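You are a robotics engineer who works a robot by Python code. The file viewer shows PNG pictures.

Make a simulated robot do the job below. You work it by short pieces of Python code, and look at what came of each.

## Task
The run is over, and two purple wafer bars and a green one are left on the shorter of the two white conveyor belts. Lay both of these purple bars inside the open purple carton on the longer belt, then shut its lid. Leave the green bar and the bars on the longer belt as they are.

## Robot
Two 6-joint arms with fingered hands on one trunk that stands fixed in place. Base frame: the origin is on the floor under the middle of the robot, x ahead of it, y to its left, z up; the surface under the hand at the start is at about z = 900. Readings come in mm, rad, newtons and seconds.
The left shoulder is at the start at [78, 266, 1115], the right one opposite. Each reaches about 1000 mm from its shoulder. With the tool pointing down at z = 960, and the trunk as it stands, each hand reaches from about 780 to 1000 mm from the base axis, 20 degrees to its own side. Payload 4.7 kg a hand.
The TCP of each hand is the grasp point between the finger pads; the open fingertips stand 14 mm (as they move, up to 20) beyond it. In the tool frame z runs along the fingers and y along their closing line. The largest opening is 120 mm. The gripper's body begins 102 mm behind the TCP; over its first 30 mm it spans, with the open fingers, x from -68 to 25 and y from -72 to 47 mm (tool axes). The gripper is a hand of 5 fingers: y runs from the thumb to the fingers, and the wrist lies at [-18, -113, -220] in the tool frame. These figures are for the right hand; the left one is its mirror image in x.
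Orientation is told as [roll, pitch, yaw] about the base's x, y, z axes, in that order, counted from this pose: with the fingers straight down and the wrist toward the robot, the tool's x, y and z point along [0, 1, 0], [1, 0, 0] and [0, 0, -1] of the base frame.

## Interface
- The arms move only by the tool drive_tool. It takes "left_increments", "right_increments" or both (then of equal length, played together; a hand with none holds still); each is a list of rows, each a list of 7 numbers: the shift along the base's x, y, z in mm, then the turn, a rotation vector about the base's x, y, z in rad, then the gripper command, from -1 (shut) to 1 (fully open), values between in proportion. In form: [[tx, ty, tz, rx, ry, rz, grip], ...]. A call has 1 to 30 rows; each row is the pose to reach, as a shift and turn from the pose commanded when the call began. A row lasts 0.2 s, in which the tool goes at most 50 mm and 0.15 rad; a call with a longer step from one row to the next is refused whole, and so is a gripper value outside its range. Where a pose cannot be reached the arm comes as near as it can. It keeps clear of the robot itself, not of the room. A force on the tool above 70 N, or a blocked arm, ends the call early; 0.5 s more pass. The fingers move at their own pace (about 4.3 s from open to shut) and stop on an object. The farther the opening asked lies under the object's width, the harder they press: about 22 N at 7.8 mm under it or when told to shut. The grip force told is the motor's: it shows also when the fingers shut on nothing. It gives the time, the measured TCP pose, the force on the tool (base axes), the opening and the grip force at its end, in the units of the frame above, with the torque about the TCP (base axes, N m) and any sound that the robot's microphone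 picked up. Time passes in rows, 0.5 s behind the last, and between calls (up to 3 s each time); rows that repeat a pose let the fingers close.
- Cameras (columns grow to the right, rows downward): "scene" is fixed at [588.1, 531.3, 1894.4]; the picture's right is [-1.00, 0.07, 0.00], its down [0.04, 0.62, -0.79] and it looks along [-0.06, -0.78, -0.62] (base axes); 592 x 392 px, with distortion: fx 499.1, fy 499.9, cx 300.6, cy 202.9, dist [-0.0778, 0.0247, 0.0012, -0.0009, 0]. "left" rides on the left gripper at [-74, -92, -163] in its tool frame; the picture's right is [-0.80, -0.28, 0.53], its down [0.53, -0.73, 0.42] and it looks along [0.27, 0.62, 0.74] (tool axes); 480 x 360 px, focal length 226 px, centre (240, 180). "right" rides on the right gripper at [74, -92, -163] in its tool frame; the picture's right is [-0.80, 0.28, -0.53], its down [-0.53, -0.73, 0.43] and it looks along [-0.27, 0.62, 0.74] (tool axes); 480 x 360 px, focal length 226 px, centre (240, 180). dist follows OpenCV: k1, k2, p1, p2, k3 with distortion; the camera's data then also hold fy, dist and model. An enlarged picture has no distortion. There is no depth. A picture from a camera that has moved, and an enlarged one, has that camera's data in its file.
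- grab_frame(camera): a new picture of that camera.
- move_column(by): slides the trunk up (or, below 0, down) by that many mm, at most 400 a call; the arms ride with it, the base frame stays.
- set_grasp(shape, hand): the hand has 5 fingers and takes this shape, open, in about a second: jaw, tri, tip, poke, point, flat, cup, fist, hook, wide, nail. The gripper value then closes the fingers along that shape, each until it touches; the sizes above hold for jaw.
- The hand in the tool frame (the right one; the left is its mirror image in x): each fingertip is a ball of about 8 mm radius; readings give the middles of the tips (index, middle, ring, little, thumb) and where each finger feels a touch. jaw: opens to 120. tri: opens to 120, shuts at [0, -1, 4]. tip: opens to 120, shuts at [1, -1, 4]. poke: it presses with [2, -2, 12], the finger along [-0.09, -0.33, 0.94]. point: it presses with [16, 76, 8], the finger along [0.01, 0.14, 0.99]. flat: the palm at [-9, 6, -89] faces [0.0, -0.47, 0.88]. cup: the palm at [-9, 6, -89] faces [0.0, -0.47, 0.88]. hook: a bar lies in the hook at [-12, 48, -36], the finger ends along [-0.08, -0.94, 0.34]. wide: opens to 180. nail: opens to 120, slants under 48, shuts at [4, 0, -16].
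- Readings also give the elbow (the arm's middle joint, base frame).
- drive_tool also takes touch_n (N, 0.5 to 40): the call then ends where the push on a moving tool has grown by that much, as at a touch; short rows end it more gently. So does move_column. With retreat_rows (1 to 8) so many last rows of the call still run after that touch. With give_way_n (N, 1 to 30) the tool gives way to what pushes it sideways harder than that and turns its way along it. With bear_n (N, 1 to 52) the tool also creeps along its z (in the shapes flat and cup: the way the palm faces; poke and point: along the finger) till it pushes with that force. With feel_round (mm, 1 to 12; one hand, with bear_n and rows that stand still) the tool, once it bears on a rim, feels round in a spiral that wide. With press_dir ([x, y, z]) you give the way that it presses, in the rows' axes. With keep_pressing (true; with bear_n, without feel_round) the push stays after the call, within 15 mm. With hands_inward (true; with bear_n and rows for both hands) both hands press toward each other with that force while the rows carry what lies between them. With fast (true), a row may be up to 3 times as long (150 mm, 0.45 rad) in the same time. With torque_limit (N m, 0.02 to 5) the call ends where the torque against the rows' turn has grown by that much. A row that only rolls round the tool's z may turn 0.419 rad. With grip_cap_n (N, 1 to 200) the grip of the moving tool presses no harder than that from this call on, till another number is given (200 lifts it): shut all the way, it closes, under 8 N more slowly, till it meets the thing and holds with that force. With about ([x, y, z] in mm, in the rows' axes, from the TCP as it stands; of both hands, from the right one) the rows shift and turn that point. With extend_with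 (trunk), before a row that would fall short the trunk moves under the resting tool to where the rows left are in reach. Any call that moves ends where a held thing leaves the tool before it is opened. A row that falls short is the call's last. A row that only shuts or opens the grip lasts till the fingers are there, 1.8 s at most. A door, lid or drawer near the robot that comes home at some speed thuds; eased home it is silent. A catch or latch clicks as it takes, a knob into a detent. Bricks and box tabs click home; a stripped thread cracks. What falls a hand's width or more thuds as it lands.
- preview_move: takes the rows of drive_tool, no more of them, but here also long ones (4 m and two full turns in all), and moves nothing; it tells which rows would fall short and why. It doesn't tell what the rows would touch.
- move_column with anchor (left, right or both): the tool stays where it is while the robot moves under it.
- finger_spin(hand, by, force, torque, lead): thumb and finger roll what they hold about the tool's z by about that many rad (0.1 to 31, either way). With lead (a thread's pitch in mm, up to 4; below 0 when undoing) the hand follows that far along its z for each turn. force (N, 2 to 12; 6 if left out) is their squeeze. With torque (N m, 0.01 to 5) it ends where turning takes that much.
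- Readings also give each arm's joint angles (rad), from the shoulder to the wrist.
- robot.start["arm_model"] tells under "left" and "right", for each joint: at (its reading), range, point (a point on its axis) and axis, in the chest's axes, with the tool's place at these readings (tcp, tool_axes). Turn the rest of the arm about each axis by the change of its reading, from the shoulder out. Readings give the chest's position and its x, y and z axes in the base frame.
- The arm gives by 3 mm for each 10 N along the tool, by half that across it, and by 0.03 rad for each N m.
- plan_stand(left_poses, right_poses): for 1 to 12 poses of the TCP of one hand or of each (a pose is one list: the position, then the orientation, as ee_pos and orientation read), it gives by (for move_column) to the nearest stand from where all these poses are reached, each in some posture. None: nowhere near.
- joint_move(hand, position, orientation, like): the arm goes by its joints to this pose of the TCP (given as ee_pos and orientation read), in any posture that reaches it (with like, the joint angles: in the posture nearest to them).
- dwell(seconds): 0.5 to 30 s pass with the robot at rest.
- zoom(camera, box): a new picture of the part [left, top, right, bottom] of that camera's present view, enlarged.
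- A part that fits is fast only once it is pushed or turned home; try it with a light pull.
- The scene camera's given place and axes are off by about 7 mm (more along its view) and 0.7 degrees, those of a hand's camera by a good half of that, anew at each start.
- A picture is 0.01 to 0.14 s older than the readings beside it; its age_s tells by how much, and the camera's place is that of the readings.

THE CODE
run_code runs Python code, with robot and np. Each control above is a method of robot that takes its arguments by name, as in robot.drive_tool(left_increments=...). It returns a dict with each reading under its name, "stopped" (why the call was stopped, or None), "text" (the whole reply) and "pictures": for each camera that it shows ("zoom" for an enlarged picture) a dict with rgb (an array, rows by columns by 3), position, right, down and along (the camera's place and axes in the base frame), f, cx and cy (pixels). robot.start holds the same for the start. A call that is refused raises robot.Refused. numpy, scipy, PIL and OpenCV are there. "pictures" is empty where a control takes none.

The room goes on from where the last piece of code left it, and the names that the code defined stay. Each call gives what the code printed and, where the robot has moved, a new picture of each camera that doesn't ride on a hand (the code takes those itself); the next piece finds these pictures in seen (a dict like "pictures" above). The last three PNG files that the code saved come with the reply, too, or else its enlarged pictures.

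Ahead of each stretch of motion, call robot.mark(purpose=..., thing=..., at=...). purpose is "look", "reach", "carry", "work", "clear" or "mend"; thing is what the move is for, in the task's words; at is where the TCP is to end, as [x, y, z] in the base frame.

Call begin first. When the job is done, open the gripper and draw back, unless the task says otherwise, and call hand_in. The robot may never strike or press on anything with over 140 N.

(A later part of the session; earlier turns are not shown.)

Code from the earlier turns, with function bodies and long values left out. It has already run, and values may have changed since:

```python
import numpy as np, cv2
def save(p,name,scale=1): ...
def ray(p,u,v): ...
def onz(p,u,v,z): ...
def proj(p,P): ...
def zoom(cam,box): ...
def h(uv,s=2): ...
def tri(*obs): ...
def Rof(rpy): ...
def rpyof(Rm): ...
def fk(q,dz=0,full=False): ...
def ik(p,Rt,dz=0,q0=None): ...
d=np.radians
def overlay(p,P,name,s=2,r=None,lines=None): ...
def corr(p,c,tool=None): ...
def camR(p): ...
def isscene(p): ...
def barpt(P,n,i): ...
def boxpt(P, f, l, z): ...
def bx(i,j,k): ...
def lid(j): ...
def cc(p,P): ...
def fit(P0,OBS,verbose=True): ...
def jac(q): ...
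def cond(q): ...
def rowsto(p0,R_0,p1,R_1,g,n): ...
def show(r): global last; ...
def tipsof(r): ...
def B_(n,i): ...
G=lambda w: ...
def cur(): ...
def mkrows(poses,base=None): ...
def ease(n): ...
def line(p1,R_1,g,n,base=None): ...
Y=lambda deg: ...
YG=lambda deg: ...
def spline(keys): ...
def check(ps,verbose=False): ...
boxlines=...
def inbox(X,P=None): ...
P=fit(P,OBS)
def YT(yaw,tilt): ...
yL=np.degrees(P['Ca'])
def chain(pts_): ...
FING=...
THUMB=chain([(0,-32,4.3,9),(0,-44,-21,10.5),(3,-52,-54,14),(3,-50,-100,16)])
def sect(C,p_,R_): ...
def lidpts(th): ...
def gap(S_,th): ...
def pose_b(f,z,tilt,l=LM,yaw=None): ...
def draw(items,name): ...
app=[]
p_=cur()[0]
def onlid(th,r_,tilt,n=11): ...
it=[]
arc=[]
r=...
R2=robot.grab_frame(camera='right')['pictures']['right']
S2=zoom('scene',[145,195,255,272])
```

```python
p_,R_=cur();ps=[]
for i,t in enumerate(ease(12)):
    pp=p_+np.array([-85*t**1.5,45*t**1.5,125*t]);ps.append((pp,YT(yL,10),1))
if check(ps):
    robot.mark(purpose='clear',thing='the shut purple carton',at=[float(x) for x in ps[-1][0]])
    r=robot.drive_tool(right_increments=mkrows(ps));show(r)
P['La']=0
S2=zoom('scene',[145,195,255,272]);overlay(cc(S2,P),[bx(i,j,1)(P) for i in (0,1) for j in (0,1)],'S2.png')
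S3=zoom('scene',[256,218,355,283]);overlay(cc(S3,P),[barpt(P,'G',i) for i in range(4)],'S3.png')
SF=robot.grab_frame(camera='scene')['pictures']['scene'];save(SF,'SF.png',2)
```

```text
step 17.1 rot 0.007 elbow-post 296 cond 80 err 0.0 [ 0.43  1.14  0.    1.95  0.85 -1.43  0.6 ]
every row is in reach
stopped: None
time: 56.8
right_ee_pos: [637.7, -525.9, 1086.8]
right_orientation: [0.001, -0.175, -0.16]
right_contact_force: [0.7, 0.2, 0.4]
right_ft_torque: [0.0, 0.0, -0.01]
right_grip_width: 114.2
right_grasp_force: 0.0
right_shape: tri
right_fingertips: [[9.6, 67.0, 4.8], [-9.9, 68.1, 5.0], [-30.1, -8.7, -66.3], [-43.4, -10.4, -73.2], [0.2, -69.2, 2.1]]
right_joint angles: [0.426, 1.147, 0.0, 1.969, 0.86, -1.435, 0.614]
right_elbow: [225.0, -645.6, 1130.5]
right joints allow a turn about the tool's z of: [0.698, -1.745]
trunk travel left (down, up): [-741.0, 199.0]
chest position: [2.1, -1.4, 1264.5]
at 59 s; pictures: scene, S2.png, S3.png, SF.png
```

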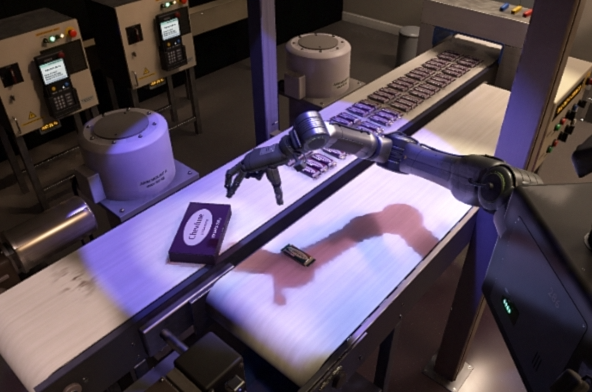

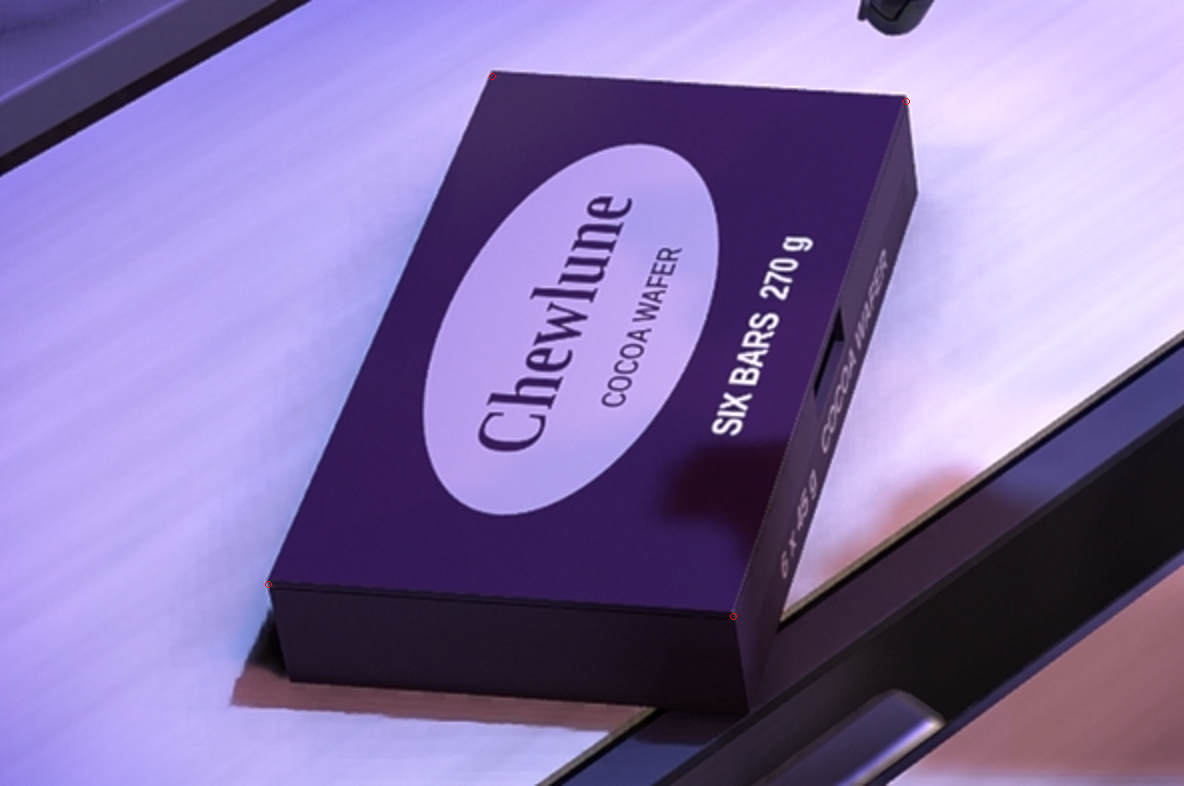

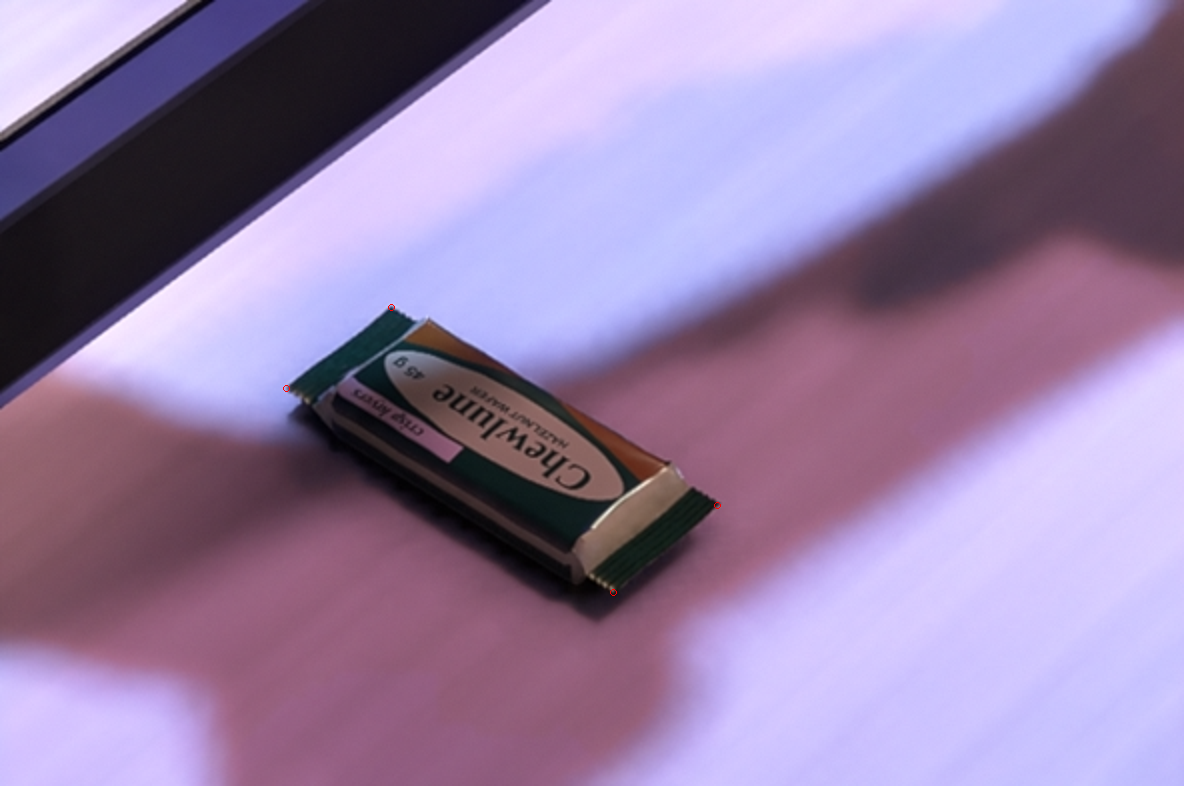

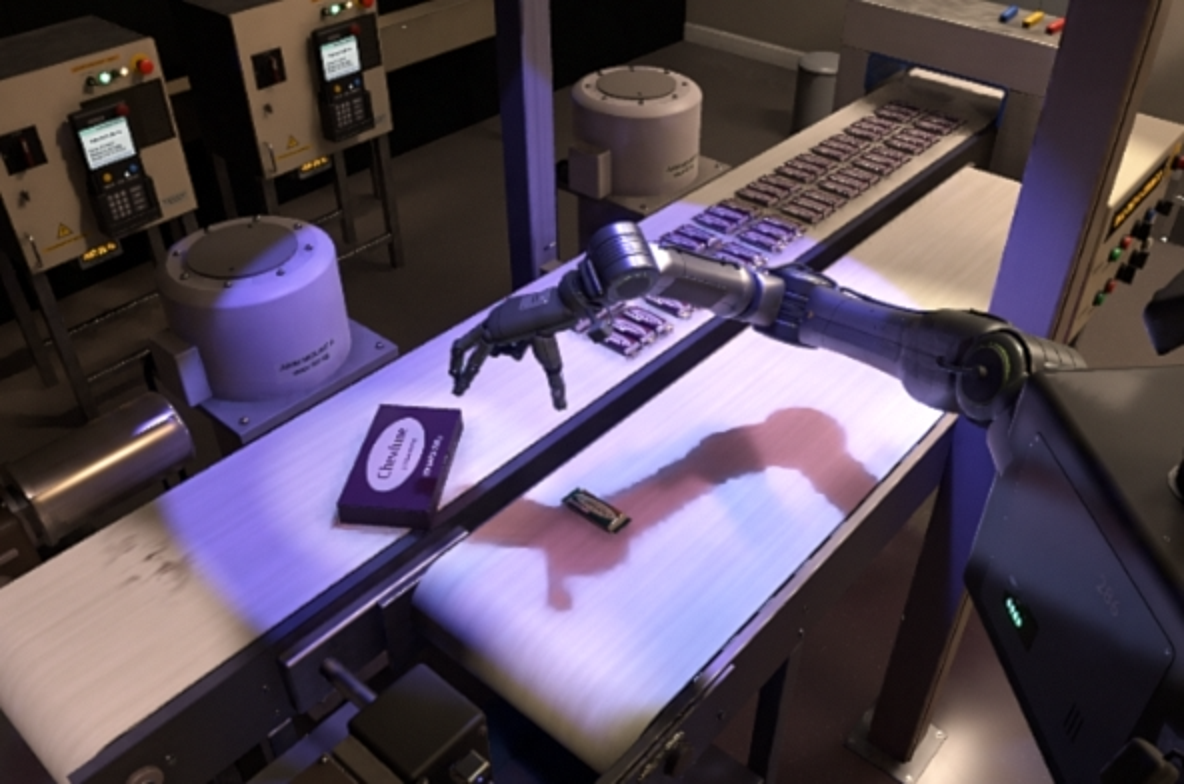

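Request:
hand_in()

```text
Handed in.
```

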